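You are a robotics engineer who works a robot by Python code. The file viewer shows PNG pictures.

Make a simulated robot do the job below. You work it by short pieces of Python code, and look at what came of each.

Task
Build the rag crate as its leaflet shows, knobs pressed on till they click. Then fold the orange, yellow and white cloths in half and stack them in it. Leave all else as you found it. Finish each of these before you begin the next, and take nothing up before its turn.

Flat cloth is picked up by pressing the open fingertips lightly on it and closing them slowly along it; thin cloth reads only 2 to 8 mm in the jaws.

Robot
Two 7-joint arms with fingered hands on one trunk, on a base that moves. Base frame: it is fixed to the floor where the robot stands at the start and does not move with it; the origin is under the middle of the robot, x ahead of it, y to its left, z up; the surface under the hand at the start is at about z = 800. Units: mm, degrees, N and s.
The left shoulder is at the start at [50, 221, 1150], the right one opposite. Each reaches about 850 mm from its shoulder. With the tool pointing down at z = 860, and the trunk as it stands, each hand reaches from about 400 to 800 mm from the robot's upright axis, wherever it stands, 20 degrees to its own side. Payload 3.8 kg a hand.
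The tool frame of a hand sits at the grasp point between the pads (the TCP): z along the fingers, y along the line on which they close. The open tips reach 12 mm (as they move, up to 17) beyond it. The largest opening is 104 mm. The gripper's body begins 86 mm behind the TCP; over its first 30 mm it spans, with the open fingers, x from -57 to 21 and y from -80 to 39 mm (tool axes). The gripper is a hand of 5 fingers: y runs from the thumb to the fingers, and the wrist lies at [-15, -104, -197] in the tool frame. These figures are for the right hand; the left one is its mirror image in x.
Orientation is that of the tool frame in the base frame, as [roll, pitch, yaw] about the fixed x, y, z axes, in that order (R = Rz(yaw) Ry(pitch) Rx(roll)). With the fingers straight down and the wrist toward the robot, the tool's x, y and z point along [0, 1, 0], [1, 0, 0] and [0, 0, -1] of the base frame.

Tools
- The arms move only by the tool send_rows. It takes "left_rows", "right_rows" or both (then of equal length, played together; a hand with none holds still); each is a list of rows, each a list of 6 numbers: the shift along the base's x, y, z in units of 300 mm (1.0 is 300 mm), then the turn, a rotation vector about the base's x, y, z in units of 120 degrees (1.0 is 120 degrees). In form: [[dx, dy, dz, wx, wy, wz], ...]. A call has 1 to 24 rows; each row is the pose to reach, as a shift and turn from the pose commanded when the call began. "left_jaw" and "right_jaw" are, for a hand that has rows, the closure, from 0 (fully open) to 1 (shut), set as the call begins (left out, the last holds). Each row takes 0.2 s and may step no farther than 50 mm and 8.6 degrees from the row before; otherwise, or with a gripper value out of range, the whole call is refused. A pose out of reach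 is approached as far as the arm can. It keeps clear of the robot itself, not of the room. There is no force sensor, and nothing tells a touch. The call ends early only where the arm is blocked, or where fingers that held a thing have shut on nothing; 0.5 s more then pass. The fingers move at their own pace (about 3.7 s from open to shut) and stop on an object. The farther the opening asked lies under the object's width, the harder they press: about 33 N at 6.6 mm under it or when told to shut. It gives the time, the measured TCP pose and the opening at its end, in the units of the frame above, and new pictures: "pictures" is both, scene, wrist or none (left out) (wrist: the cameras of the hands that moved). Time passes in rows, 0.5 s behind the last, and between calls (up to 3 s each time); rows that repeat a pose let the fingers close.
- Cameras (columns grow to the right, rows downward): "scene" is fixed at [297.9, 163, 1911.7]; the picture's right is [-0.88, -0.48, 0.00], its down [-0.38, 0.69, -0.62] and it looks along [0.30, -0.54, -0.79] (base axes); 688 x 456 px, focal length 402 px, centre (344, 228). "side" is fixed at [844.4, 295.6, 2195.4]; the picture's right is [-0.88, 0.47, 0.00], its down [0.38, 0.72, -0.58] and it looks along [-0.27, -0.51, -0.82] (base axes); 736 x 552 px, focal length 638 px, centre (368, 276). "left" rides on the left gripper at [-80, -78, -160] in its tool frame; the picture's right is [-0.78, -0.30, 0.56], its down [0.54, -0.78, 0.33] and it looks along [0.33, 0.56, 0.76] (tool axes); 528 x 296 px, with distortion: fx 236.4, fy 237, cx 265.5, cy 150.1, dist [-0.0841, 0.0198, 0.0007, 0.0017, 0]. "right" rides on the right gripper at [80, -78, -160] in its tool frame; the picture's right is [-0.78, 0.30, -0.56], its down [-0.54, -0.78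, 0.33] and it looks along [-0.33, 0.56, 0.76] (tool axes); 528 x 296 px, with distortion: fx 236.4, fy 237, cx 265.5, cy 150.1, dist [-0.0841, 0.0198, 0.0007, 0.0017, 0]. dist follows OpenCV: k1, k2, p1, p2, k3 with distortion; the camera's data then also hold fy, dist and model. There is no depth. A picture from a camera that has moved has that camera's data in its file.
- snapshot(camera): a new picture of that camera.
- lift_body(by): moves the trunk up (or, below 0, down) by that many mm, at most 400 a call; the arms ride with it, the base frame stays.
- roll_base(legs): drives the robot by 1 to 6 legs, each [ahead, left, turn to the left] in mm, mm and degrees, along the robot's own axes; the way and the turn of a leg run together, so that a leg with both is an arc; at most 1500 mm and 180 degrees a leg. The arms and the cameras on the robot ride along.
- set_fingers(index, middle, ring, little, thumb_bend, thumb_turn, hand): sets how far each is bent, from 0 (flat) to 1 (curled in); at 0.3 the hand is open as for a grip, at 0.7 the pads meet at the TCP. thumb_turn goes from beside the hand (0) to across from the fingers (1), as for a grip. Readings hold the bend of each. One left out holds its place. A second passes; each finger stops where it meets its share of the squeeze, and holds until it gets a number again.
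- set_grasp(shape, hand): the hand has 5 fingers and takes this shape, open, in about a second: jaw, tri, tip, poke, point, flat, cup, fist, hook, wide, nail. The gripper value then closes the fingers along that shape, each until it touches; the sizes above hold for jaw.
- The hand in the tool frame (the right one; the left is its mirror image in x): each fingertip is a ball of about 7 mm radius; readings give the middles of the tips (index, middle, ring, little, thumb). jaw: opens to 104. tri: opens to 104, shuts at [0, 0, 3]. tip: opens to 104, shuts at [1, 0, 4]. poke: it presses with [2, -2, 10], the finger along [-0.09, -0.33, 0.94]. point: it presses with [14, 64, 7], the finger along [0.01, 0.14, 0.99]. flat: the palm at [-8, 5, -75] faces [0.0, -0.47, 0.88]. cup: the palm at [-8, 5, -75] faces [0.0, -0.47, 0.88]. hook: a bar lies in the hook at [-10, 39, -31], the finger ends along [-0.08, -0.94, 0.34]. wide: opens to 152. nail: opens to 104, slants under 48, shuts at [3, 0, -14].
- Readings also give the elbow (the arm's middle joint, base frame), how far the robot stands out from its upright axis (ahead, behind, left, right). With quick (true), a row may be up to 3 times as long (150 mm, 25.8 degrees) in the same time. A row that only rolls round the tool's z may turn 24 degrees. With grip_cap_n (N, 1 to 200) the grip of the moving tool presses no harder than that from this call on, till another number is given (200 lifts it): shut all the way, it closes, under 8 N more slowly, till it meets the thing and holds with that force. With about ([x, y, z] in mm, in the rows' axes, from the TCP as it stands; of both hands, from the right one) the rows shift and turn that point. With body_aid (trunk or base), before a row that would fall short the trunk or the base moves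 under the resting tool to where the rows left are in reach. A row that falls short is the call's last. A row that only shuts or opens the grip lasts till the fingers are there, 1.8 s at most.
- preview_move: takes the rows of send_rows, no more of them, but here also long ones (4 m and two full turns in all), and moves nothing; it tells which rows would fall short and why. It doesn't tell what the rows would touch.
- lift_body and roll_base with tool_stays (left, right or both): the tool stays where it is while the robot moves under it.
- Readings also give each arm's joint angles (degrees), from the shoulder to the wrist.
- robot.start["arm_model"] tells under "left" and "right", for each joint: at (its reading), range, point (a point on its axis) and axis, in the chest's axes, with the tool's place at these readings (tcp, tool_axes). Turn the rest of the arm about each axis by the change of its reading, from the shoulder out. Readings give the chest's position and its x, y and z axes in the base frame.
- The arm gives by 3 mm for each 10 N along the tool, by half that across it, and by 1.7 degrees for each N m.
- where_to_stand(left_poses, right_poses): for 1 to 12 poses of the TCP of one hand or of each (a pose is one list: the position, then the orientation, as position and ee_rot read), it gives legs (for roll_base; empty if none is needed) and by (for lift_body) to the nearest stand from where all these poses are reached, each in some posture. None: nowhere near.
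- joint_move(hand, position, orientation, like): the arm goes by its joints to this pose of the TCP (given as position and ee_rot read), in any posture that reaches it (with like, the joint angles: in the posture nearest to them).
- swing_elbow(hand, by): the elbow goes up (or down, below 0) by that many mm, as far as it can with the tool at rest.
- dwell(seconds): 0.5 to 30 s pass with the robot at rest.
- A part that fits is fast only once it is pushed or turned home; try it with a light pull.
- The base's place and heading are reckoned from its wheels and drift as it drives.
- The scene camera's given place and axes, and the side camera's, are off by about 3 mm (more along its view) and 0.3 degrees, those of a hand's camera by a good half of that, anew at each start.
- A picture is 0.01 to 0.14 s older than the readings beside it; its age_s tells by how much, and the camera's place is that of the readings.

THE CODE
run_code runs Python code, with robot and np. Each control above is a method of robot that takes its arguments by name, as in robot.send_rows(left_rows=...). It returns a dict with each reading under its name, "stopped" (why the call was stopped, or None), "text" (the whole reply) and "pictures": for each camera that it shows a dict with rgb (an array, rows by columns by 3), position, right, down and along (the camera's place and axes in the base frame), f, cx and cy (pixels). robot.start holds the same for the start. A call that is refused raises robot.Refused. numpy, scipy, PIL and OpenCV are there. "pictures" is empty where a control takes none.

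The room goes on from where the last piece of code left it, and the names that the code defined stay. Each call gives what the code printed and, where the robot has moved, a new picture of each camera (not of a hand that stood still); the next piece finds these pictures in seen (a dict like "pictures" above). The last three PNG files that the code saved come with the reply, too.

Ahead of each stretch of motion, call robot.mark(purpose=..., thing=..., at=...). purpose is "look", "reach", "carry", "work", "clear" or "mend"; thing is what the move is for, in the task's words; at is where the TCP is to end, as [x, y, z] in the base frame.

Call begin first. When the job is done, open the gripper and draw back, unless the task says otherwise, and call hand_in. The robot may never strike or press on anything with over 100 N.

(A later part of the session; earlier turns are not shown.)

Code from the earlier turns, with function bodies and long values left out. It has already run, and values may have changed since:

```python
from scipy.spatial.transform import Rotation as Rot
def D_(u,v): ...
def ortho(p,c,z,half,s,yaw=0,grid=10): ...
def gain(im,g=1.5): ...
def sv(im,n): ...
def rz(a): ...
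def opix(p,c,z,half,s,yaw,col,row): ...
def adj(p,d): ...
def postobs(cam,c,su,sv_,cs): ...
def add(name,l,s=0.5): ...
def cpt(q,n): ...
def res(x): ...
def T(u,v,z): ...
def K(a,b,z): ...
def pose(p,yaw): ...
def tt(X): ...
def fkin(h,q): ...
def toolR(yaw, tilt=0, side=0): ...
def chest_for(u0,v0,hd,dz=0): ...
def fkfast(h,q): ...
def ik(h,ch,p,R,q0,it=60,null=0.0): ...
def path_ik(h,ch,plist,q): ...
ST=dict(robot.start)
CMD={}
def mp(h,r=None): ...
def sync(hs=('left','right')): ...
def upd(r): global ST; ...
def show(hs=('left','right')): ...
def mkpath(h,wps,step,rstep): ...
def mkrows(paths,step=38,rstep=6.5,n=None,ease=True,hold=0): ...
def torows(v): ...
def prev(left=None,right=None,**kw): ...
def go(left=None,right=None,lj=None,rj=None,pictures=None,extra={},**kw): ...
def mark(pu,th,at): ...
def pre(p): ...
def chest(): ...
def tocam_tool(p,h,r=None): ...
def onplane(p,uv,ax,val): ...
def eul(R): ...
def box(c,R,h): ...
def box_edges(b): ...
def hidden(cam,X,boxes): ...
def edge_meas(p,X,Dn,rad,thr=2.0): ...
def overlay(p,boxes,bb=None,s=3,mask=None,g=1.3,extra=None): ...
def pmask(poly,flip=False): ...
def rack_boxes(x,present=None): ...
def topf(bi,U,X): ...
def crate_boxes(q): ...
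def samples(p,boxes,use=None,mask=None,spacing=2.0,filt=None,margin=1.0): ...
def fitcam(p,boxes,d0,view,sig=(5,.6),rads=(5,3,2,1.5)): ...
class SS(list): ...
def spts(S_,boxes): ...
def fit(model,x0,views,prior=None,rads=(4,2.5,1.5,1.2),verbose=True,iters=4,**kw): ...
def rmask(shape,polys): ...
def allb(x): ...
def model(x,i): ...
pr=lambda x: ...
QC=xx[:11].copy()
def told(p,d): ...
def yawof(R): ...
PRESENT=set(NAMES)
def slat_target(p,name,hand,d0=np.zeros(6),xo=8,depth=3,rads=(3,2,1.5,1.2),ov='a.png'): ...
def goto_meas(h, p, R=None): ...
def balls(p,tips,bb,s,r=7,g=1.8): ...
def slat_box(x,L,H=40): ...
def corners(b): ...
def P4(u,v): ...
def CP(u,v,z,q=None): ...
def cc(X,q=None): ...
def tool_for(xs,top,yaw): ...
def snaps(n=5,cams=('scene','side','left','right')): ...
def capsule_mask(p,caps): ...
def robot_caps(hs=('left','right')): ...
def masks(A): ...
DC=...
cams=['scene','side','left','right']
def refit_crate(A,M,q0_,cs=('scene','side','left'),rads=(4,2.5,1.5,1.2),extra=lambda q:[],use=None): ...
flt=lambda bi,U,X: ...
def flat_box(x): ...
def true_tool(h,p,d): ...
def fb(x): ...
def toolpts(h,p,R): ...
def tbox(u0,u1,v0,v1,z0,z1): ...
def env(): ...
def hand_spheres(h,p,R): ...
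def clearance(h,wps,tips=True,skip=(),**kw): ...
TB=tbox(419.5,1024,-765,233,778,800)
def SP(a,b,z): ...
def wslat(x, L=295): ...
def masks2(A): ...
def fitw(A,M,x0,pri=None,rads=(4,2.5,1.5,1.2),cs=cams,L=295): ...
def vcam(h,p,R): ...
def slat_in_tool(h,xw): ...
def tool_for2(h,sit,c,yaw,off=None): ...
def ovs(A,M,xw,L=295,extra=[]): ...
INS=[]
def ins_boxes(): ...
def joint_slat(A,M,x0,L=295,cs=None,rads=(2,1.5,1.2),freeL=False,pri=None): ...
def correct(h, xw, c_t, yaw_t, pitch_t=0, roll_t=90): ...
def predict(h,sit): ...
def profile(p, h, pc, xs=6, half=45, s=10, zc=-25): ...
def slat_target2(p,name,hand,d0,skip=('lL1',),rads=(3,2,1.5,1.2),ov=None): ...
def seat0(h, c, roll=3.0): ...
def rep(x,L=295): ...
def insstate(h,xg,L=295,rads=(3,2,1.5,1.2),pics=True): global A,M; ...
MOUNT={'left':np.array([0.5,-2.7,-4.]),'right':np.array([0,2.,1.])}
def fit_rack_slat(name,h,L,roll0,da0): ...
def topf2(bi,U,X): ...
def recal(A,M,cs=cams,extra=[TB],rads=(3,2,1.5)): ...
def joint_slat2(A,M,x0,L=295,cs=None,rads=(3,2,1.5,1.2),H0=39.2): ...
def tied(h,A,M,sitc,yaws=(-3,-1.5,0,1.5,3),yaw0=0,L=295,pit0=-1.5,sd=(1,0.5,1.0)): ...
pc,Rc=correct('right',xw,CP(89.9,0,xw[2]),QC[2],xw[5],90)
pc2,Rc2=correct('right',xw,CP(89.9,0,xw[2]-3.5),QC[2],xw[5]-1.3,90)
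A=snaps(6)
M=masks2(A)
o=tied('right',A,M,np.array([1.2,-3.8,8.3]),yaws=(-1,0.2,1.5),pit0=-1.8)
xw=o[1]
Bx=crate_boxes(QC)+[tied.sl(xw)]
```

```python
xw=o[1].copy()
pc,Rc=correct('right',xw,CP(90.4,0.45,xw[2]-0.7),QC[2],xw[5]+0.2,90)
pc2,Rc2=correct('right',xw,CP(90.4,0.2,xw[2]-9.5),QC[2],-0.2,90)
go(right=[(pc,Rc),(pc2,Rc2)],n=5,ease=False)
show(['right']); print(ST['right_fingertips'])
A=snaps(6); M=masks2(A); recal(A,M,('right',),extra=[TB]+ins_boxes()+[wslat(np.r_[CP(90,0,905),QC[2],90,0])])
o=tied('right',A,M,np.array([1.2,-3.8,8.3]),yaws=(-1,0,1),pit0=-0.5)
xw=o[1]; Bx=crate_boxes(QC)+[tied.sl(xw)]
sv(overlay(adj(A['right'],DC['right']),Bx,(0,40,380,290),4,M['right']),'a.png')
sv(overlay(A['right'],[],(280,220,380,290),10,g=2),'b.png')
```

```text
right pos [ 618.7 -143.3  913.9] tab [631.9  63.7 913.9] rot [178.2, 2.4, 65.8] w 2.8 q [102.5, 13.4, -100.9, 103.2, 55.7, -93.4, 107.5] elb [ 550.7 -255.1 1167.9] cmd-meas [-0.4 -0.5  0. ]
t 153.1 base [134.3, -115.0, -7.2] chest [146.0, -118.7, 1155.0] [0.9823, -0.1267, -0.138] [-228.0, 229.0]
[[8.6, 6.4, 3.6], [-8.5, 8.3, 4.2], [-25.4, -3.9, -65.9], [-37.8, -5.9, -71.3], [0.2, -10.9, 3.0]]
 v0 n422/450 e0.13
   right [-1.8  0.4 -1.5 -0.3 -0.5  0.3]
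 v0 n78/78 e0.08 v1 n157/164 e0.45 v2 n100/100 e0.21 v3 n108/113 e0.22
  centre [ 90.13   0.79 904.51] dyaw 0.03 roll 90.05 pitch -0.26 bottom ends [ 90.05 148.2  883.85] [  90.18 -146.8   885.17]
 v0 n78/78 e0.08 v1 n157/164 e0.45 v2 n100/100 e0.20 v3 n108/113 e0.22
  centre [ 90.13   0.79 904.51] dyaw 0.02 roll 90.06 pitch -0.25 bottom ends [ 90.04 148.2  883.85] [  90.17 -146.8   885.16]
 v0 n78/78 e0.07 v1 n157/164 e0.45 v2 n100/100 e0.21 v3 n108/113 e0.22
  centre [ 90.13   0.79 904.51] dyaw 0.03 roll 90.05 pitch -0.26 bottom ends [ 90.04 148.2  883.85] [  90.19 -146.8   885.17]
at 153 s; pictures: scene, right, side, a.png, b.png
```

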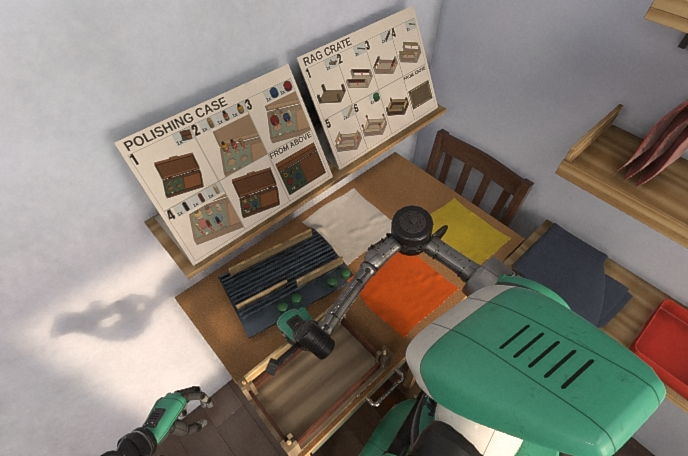

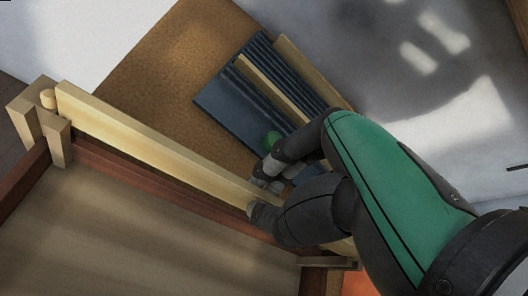

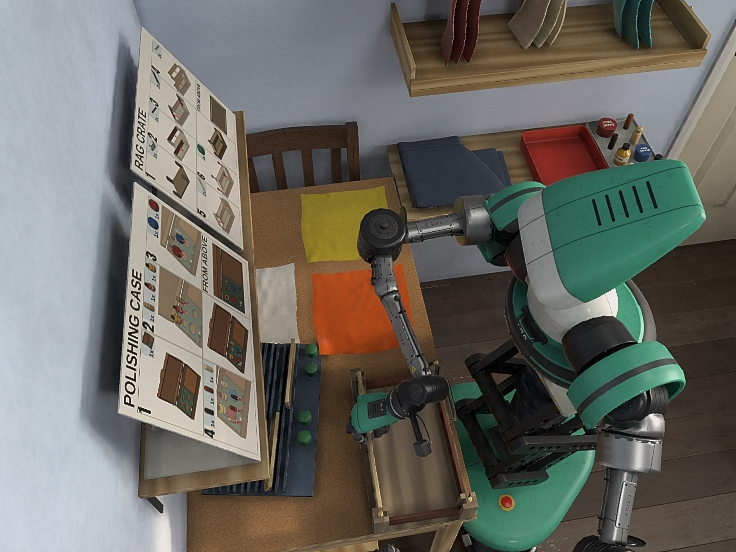

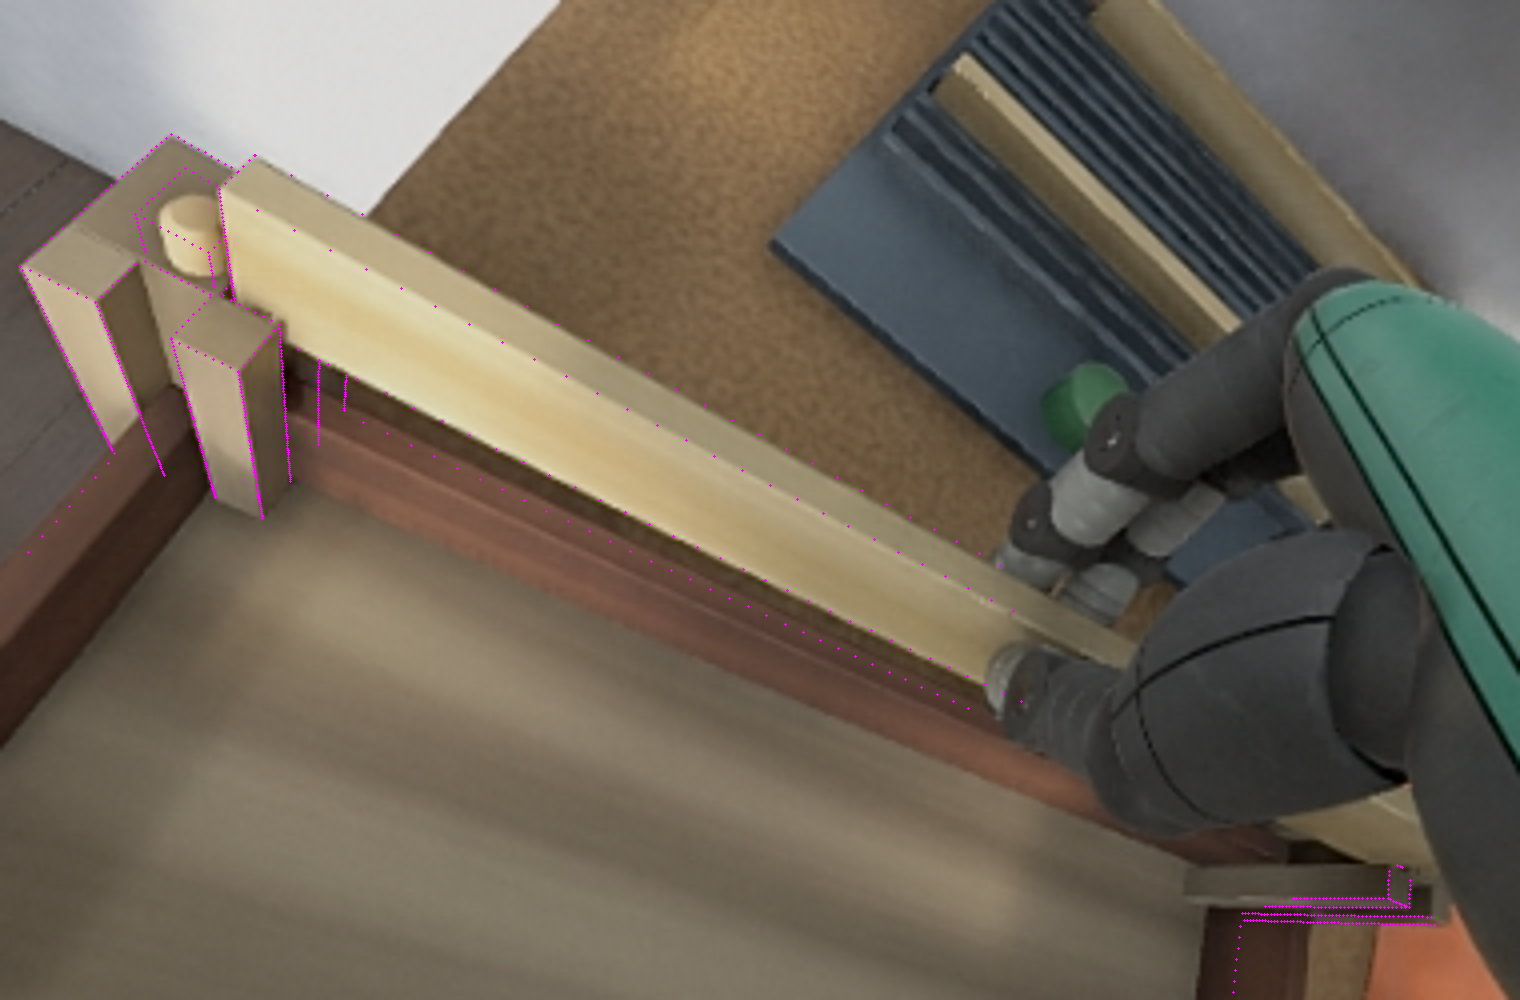

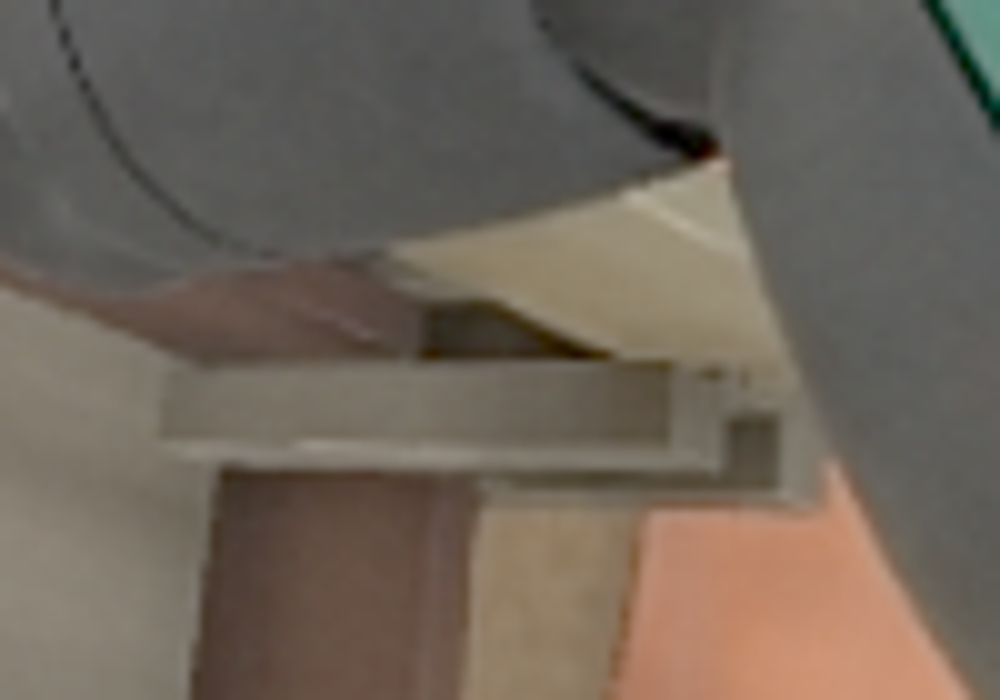

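```python
mark('carry','light long slat',CP(90,0,882))
p,R=CMD['right']; dl=rz(QC[2])@np.array([0,-0.5,0])
go(right=[(p+dl+[0,0,-34],R)],step=8)
show(['right']); print(ST['right_fingertips'])
A=snaps(4); M=masks2(A); INS.append((90,0,872,0,295))
recal(A,M,cams,extra=[TB]+ins_boxes())
sv(overlay(adj(A['right'],DC['right']),crate_boxes(QC)+ins_boxes(),(0,0,400,296),4,M['right']),'a.png')
sv(overlay(adj(A['left'],DC['left']),crate_boxes(QC)+ins_boxes(),(260,0,528,260),4,M['left']),'b.png')
p,R=CMD['right']
W=[(p+[0,0,34],R),(T(720,10,912),toolR(-26,5)),(T(850,-60,878),toolR(-28.5,7)),(K(941,80,866),toolR(-29.4,6))]
clearance('right',W,skip=('rack',)); prev(right=W)
```

```text
right pos [ 618.3 -144.2  881.5] tab [631.8  62.8 881.5] rot [178.1, 2.4, 65.8] w 2.0 q [100.1, 12.8, -104.0, 102.3, 52.8, -90.9, 109.5] elb [ 551.5 -251.6 1153.9] cmd-meas [-0.1 -0.  -1.6]
t 154.6 base [134.3, -115.0, -7.2] chest [145.1, -118.4, 1155.0] [0.9824, -0.1268, -0.1374] [-228.0, 229.0]
[[8.2, 6.7, 4.4], [-8.5, 8.3, 4.2], [-25.4, -3.9, -65.9], [-37.8, -5.9, -71.3], [0.2, -10.9, 3.0]]
 v0 n1194/1245 e0.13
   scene [ 3.1  1.3 -0.9 -0.2 -0.  -0.1]
 v0 n1106/1146 e0.23
   side [ 0.5 -3.2  2.8  0.2 -0.2 -0.1]
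 v0 n1064/1127 e0.21
   left [-0.1 -0.5  3.8 -0.3 -0.4  0.1]
 v0 n407/430 e0.15
   right [-2.2 -0.1 -1.5 -0.1 -0.6  0.4]
right 12 rows; joint margin 23; near: {('wrist', 'shelf'): (13, 11)}
12 rows: every row is in reach
right fingertips at the last pose, as now bent (base frame): [[872.0, -383.0, 862.0], [865.0, -397.0, 863.0], [840.0, -403.0, 932.0], [832.0, -412.0, 936.0], [853.0, -381.0, 862.0]]
at 155 s; pictures: scene, right, side, a.png, b.png
```

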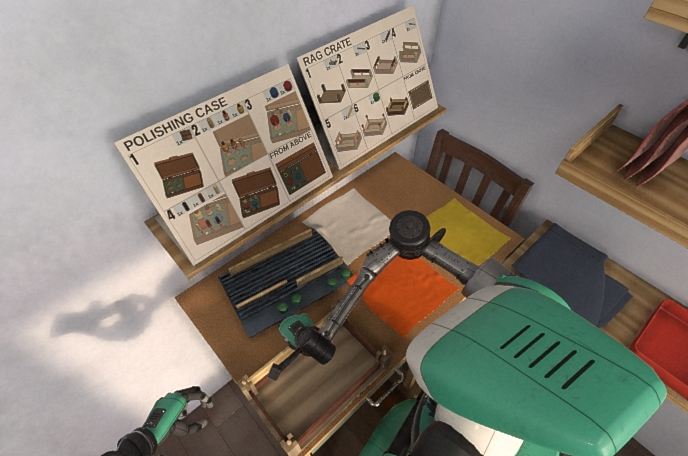

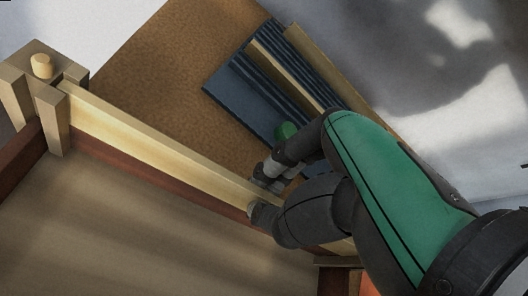

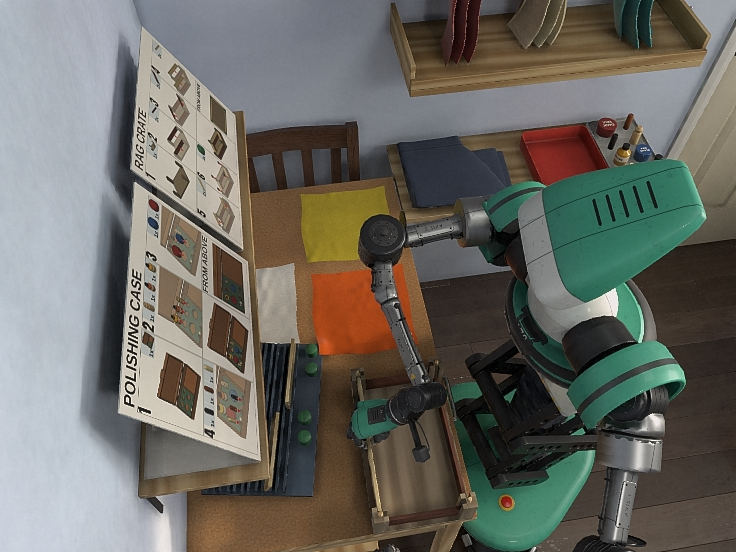

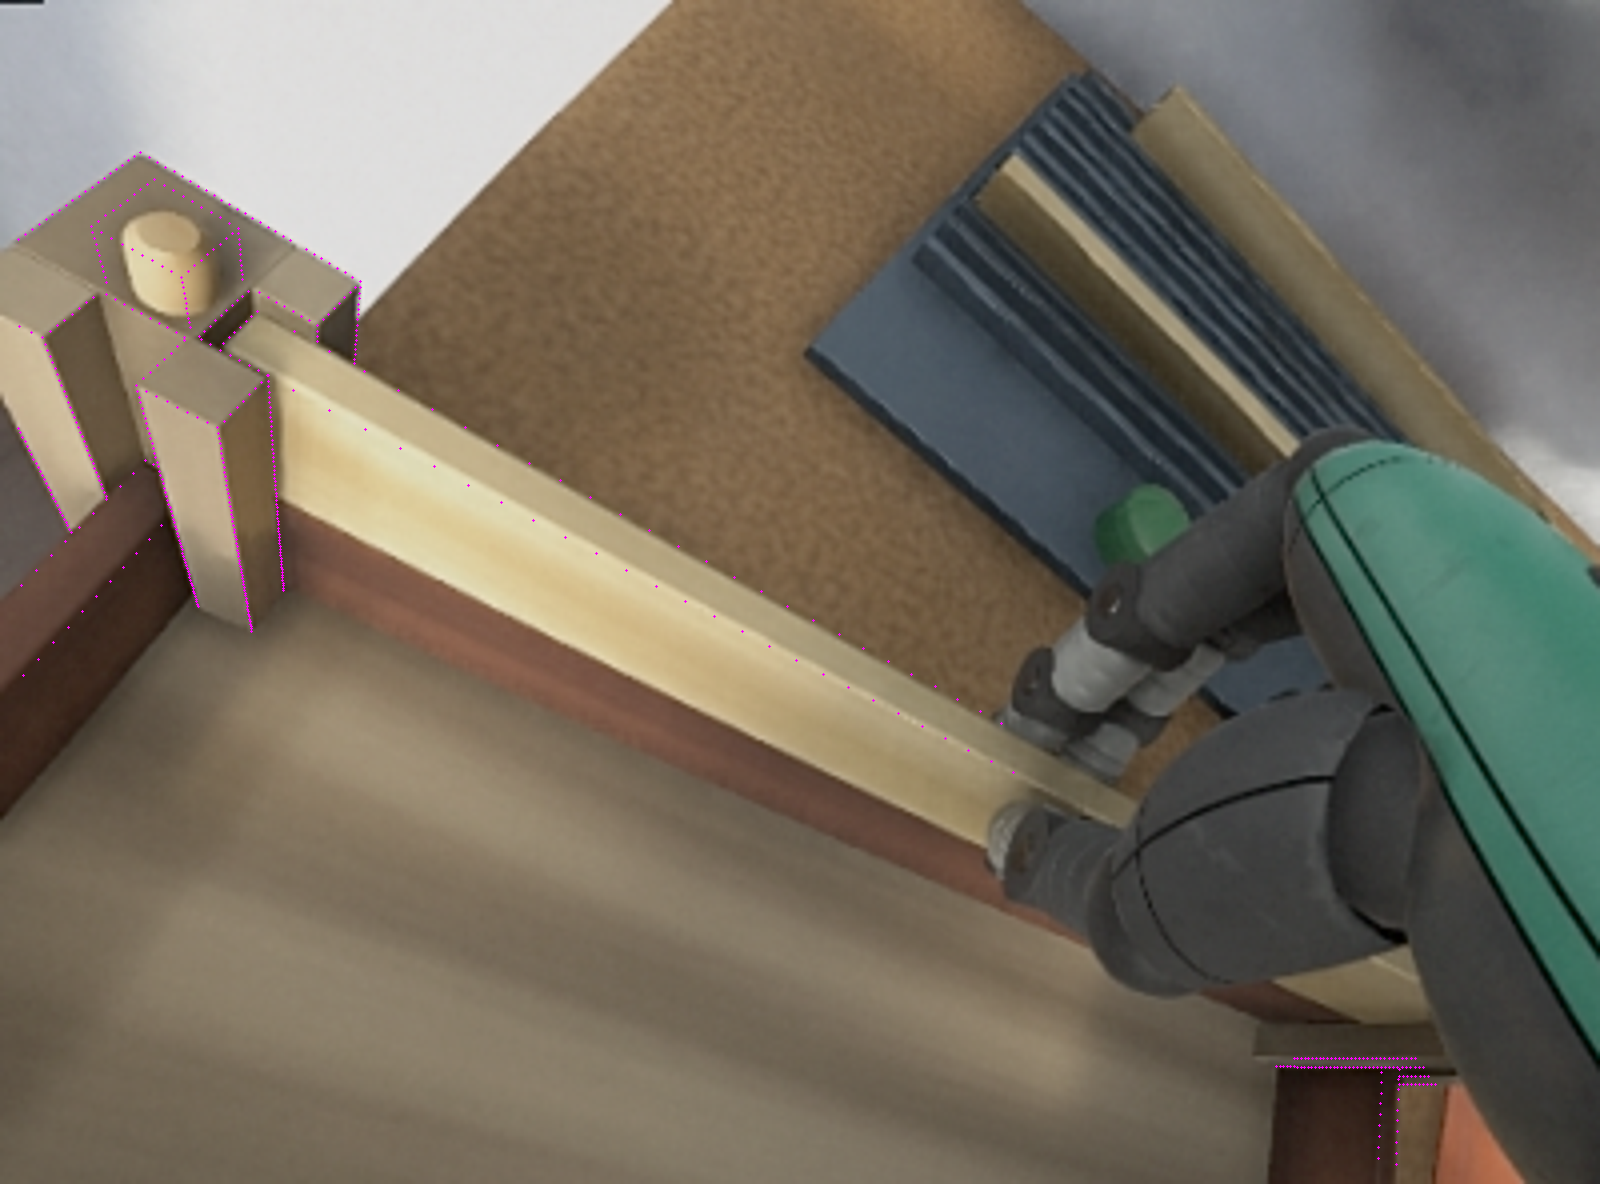

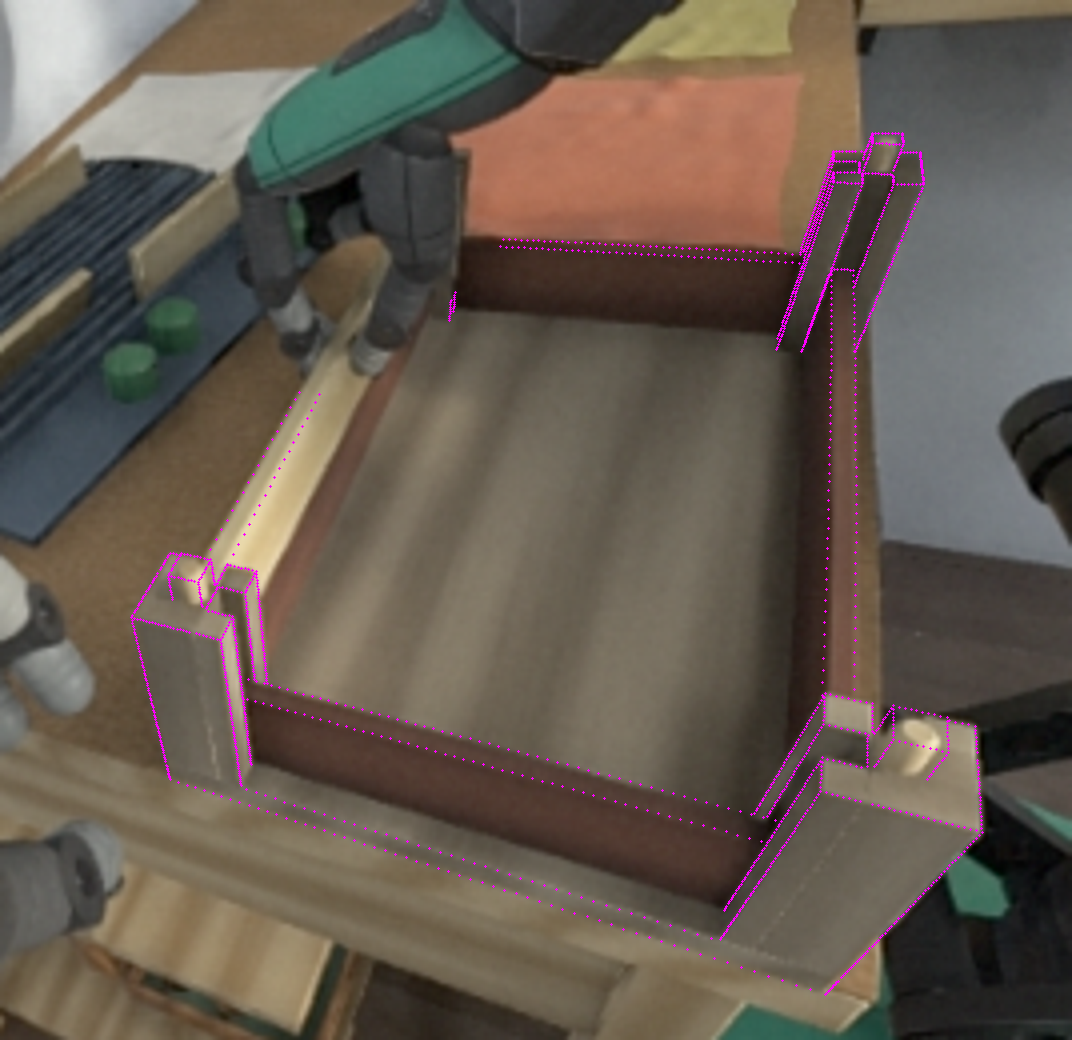

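```python
DC['side']=np.array([-1,0.3,1.3,0,-0.22,-0.1])
mark('clear','light long slat',p+[0,0,34])
go(right=[(p+[0,0,1.2],R)],n=2,ease=False,rj=1-20/104)
print(ST['right_gripper_width'])
mark('reach','light long slat',K(945,80,837))
go(right=W)
show(['right']); print(ST['right_fingertips'])
A=snaps(5); M=masks2(A)
top,yw,d=slat_target2(A['right'],'lL2','right',np.array([0.5,2.5,-.4,-.25,-.35,.35]),skip=('lL1','lSL'),ov='a.png')
print(rz(29)@(top+mp('right')[1]@MOUNT['right']), rz(29)@mp('right')[0])
```

```text
18.8
right pos [ 861.7 -386.4  866.2] tab [940.3 -88.1 866.2] rot [173.9, 0.3, 60.8] w 18.8 q [93.3, 15.0, -102.3, 43.8, 56.1, -54.5, 67.9] elb [ 550.4 -263.9 1119.8] cmd-meas [ 0.1  0.2 -0.2]
t 159.3 base [134.3, -115.0, -7.2] chest [145.6, -118.3, 1154.8] [0.9823, -0.1268, -0.138] [-228.0, 229.0]
[[8.1, 18.3, 5.1], [-8.2, 17.1, 4.0], [-24.5, -6.5, -54.8], [-35.9, -9.5, -61.2], [-0.4, -18.1, 2.9]]
 v0 n96/97 e0.20
d [-0.3  2.7 -0.1 -0.2 -0.4  0.4] sd [1.2 1.1 0.9 0.3 0.3 0.1] top [ 864.7 -387.   847.6] K [943.9  80.7 847.6] yaw -29.43
[946.   80.7 846.8] [941.   79.8 866.2]
at 159 s; pictures: scene, right, side, a.png
```

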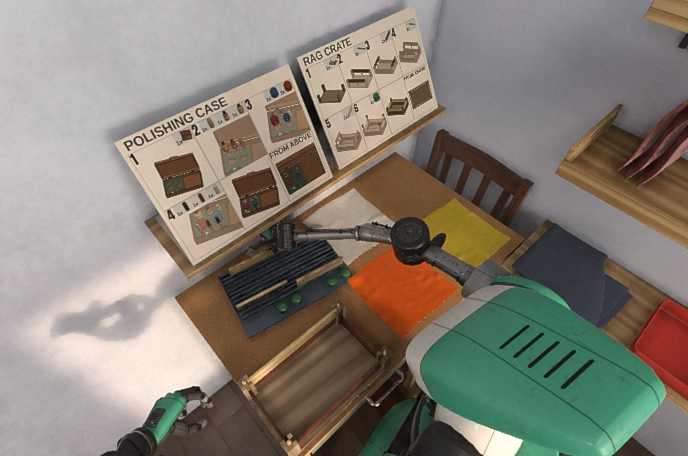

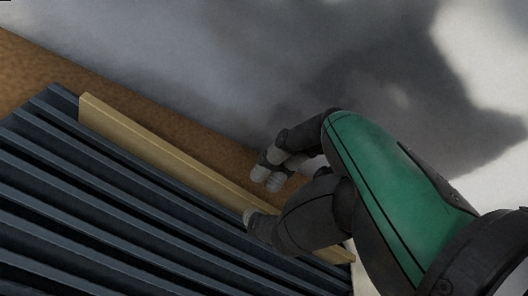

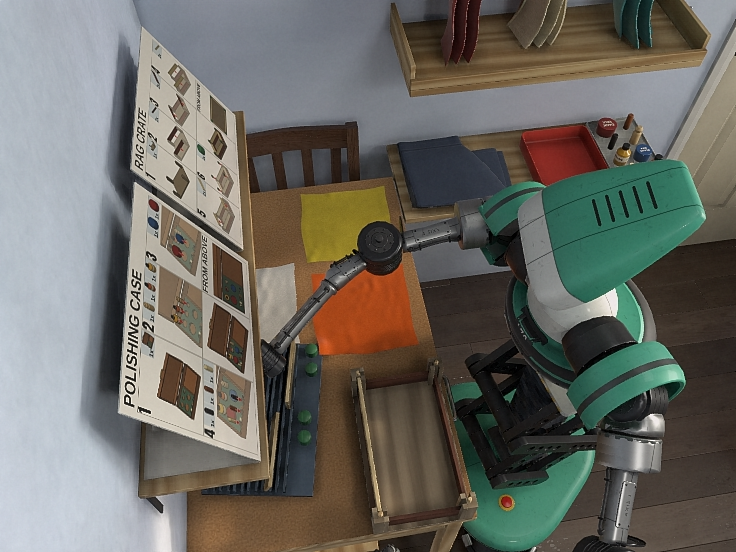

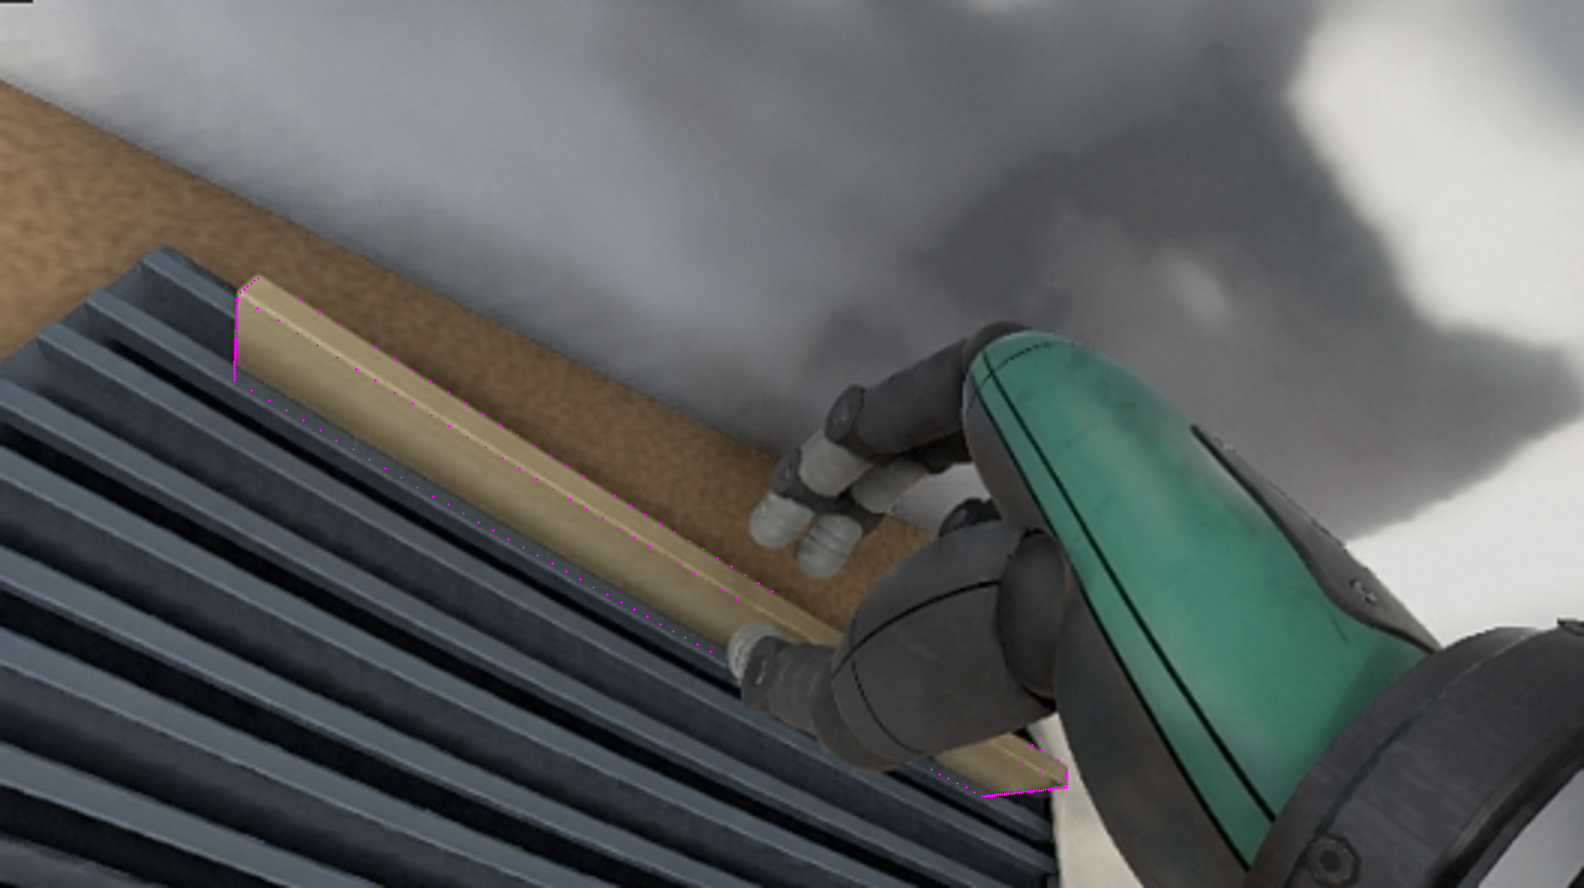

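```python
Rg=toolR(-29.4,2)
go(right=[(K(945.5,80.3,856),toolR(-29.4,4)),(K(946.5,80.3,837),Rg)],step=10)
show(['right']); e=CMD['right'][0]-mp('right')[0]
if e[2]>-1.8:
    go(right=[CMD['right']],n=1,ease=False,rj=1.0,extra=dict(grip_cap_n=6))
    print(ST['time'],ST['right_gripper_width'],ST['right_fingertips'])
    if ST['right_gripper_width']<7:
        mark('carry','light long slat',CP(-90,0,882))
        Wl=[(K(946.3,80.3,852),toolR(-29.4,3)),(K(925,80.3,872),toolR(-29.4,10)),(K(880,80.3,892),toolR(-29,11))]
        clearance('right',Wl,skip=('rack',))
        r=go(right=Wl,step=14,rstep=3,rj=1.0,extra=dict(grip_cap_n=10))
        PRESENT.discard('lL2'); show(['right']); print(ST['right_fingertips'])
        DC['right']=d.copy(); A=snaps(4); M=masks2(A)
        x0=predict('right',seat0('right',[0.5,-3.3,9.3],0))
        xw=fitw(A,M,x0,pri=lambda x:(x-x0)/np.array([1,1,1,2,3,2]),cs=('right','left'),rads=(4,3,2,1.5,1.2))
        sit=slat_in_tool('right',xw); print(sit[0], np.degrees(Rot.from_matrix(sit[1]@seat0('right',[0,0,0],0)[1].T).as_rotvec()))
        ovs(A,M,xw)
```

```text
right pos [ 867.6 -389.7  838. ] tab [946.9 -89.3 838. ] rot [178.1, 0.2, 60.7] w 18.8 q [88.8, 6.3, -98.1, 24.9, 62.5, -51.2, 55.1] elb [ 542.7 -219.9 1098.8] cmd-meas [-0.8  1.1 -1. ]
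t 161.2 base [134.3, -115.0, -7.2] chest [145.8, -118.2, 1154.8] [0.9823, -0.1267, -0.1382] [-228.0, 229.0]
162.7 1.8 [[8.4, 8.3, 4.3], [-8.5, 8.5, 4.4], [-25.2, -6.9, -60.4], [-34.7, -8.0, -67.2], [0.6, -10.7, 2.6]]
right 4 rows; joint margin 35; near: {('wrist', 'shelf'): (18, 0)}
right pos [ 809.2 -356.5  892.5] tab [880.9 -76.7 892.5] rot [168.9, 0.0, 61.1] w 0.4 q [100.0, 26.3, -107.5, 74.4, 46.0, -63.9, 87.5] elb [ 548.  -321.7 1150. ] cmd-meas [-0.6  0.1 -0.5]
t 164.7 base [134.3, -115.0, -7.2] chest [146.0, -118.2, 1154.5] [0.9822, -0.1267, -0.1386] [-228.0, 229.0]
[[8.9, 8.0, 6.0], [-8.4, 7.9, 3.4], [-25.0, -3.6, -66.5], [-37.0, -6.3, -70.7], [0.5, -10.2, 2.7]]
 v0 n120/122 e0.17 v1 n190/209 e0.19
[-0.5 -3.9  9. ] [ 0.7  1.  -0.4]
at 165 s; pictures: scene, right, side, a.png, b.png
```

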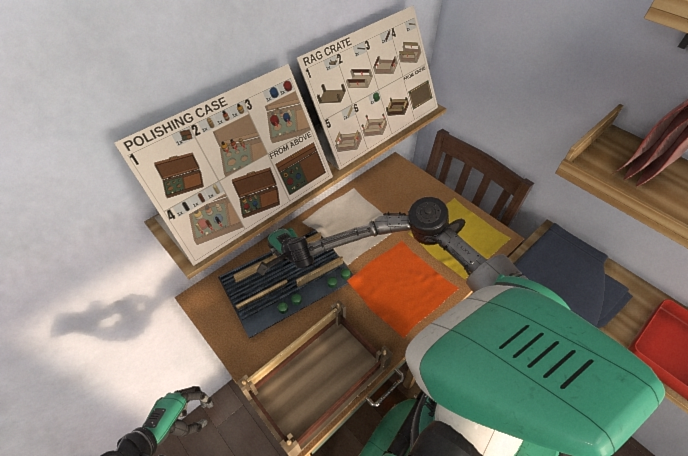

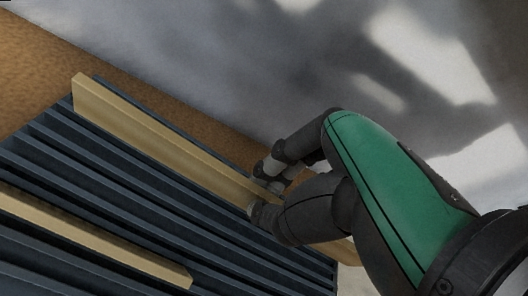

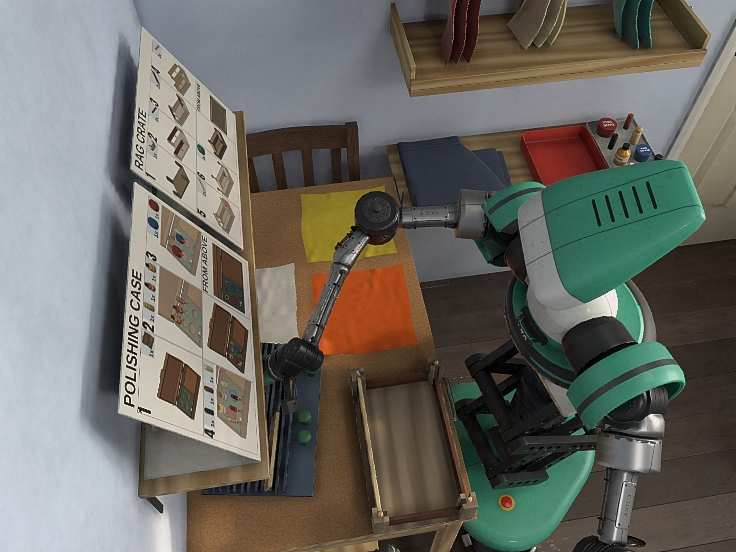

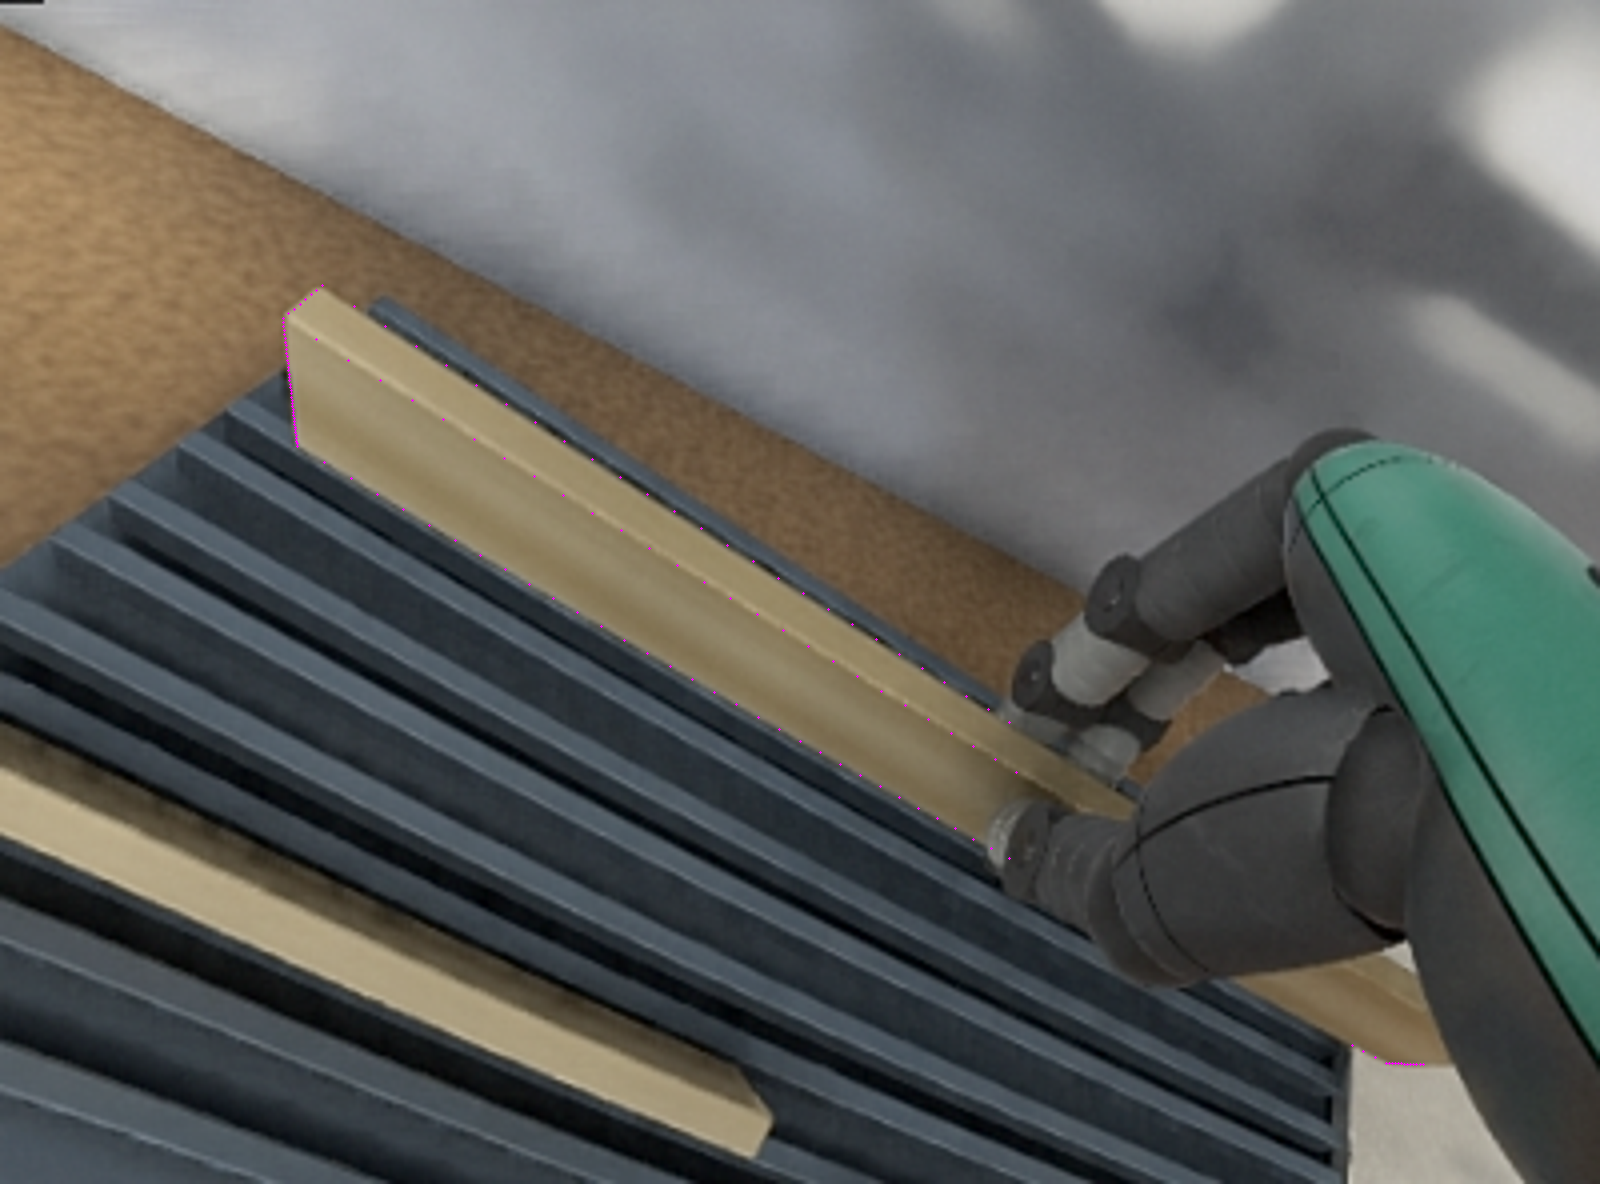

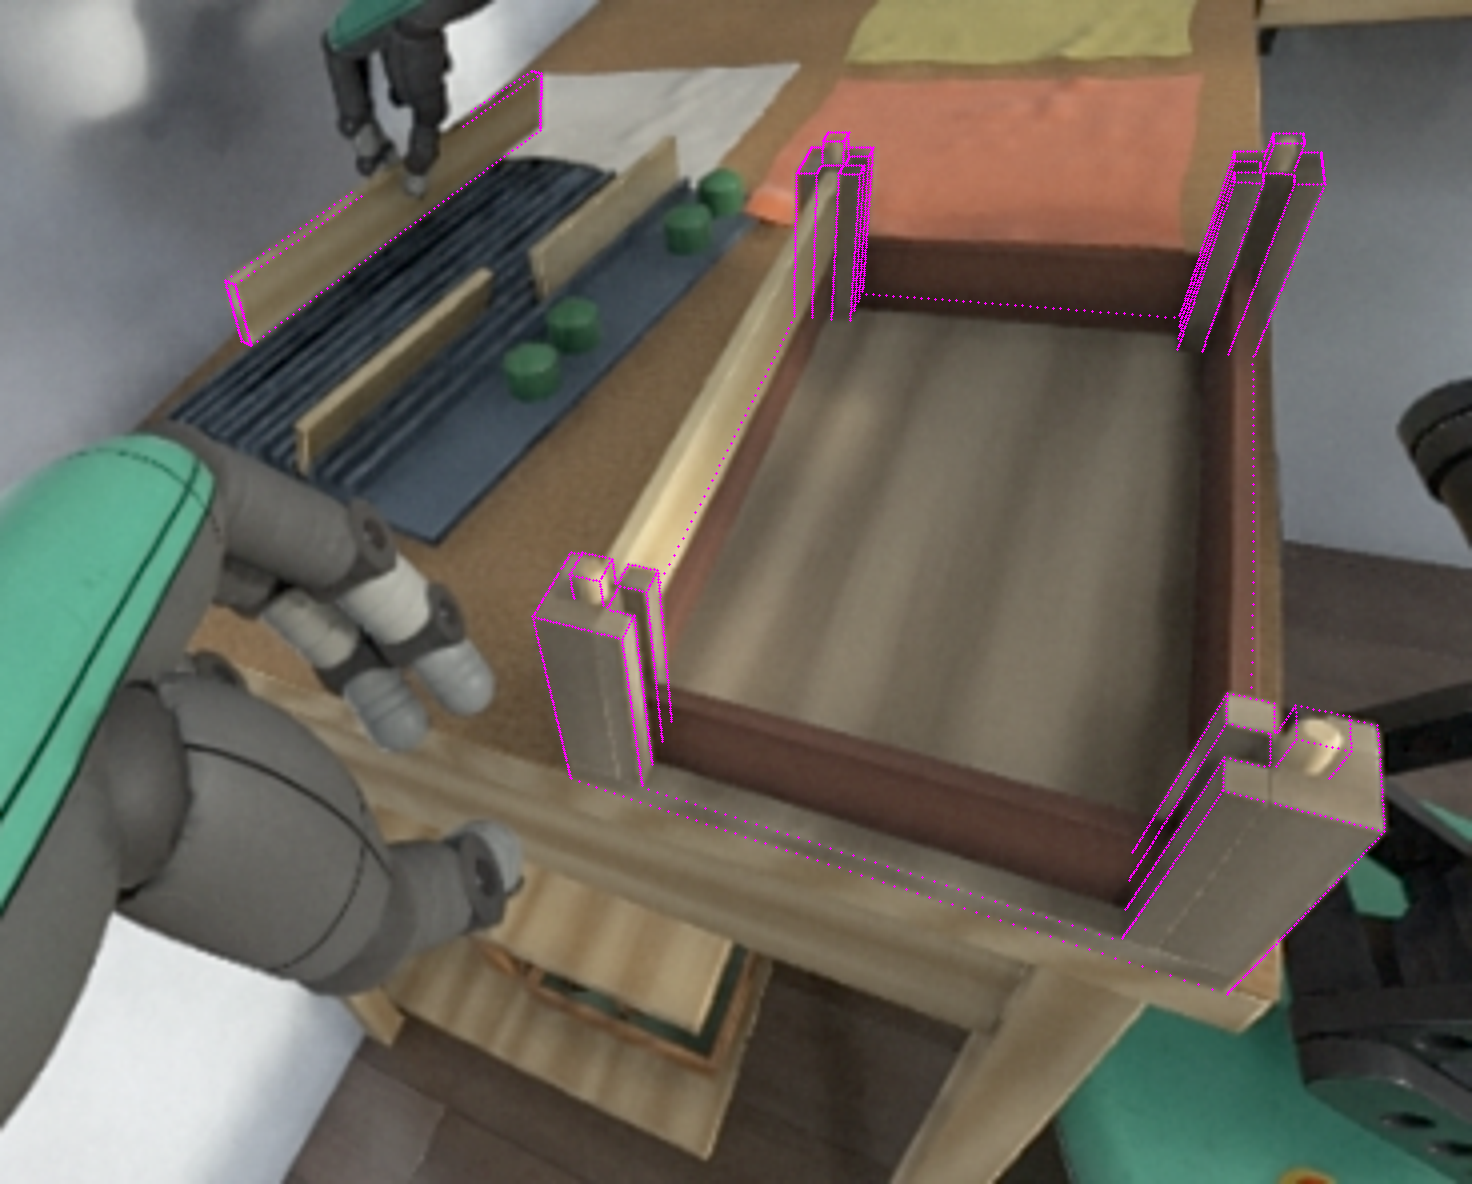

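```python
pt,Rt=tool_for2('right',sit,CP(-89,4.5,936.5),QC[2]); print(pt,eul(Rt))
Wc=[(T(810,-40,918),toolR(-27,10)),(T(720,10,955),toolR(-23,7)),(T(570,58,957),toolR(-20,2)),(pt,Rt)]
clearance('right',Wc,skip=('rack',)); prev(right=Wc,step=30)
r=go(right=Wc,step=30)
show(['right']); print(ST['right_fingertips'])
A=snaps(5); M=masks2(A)
DC['right']=np.array([-1.7,-0.6,-3.1,-0.3,-0.5,0.4]); xw=predict('right',sit)
recal(A,M,('right','left'),extra=[wslat(xw),TB]+ins_boxes(),rads=(4,3,2,1.5))
o=tied('right',A,M,sit[0],yaws=(-1.5,0,1.5),pit0=0,sd=(2,0.7,1.2))
xw=o[1]; Bx=crate_boxes(QC)+[tied.sl(xw)]
sv(overlay(adj(A['right'],DC['right']),Bx,(0,40,380,290),4,M['right']),'a.png')
sv(np.hstack([overlay(adj(A['side'],DC['side']),[tied.sl(xw)],(410,340,490,535),6,M['side']),overlay(adj(A['left'],DC['left']),[tied.sl(xw)],(440,0,528,195),6,M['left'])]),'b.png')
```

```text
[450.  -81.7 944.8] [179.72447458224764, 0.9066673787432589, 70.08022488650946]
right 14 rows; joint margin 15; near: {}
18 rows: every row is in reach
right fingertips at the last pose, as now bent (base frame): [[461.0, -76.0, 940.0], [454.0, -93.0, 941.0], [438.0, -103.0, 1012.0], [432.0, -113.0, 1017.0], [441.0, -78.0, 942.0]]
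right pos [449.9 -81.9 945.8] tab [452.3  67.5 945.8] rot [179.5, 1.0, 70.0] w 0.2 q [114.1, 2.3, -98.9, 124.4, 72.4, -100.8, 133.0] elb [ 532.3 -201.3 1226.9] cmd-meas [ 0.1  0.2 -1. ]
t 168.7 base [134.3, -115.0, -7.2] chest [145.6, -117.8, 1155.0] [0.9824, -0.1268, -0.1375] [-228.0, 229.0]
[[9.2, 7.0, 5.7], [-8.0, 7.6, 4.4], [-25.0, -3.6, -66.5], [-37.0, -6.3, -70.7], [0.6, -11.4, 3.5]]
 v0 n647/702 e0.14
   right [-1.7 -1.  -2.7 -0.3 -0.5  0.4]
 v0 n1063/1157 e0.19
   left [-0.3 -0.4  3.8 -0.3 -0.5  0.1]
 v0 n86/138 e0.33 v1 n135/192 e0.50 v2 n40/168 e0.51 v3 n29/132 e0.50
  centre [-88.76   0.58 934.72] dyaw -1.35 roll 86.54 pitch -1.20 bottom ends [-84.08 147.56 911.67] [ -91.04 -147.29  917.84]
 v0 n91/109 e0.62 v1 n152/193 e0.44 v2 n21/152 e0.65 v3 n90/124 e0.31
  centre [-88.73   0.39 934.93] dyaw 0.51 roll 91.65 pitch -4.59 bottom ends [-90.6  145.8  903.19] [ -87.99 -148.24  926.82]
 v0 n135/137 e0.30 v1 n188/193 e0.19 v2 n125/133 e0.18 v3 n104/124 e0.20
  centre [-88.99   0.94 935.63] dyaw 2.33 roll 89.54 pitch -0.74 bottom ends [-94.82 148.06 913.72] [ -82.82 -146.67  917.55]
at 169 s; pictures: scene, right, side, a.png, b.png
```

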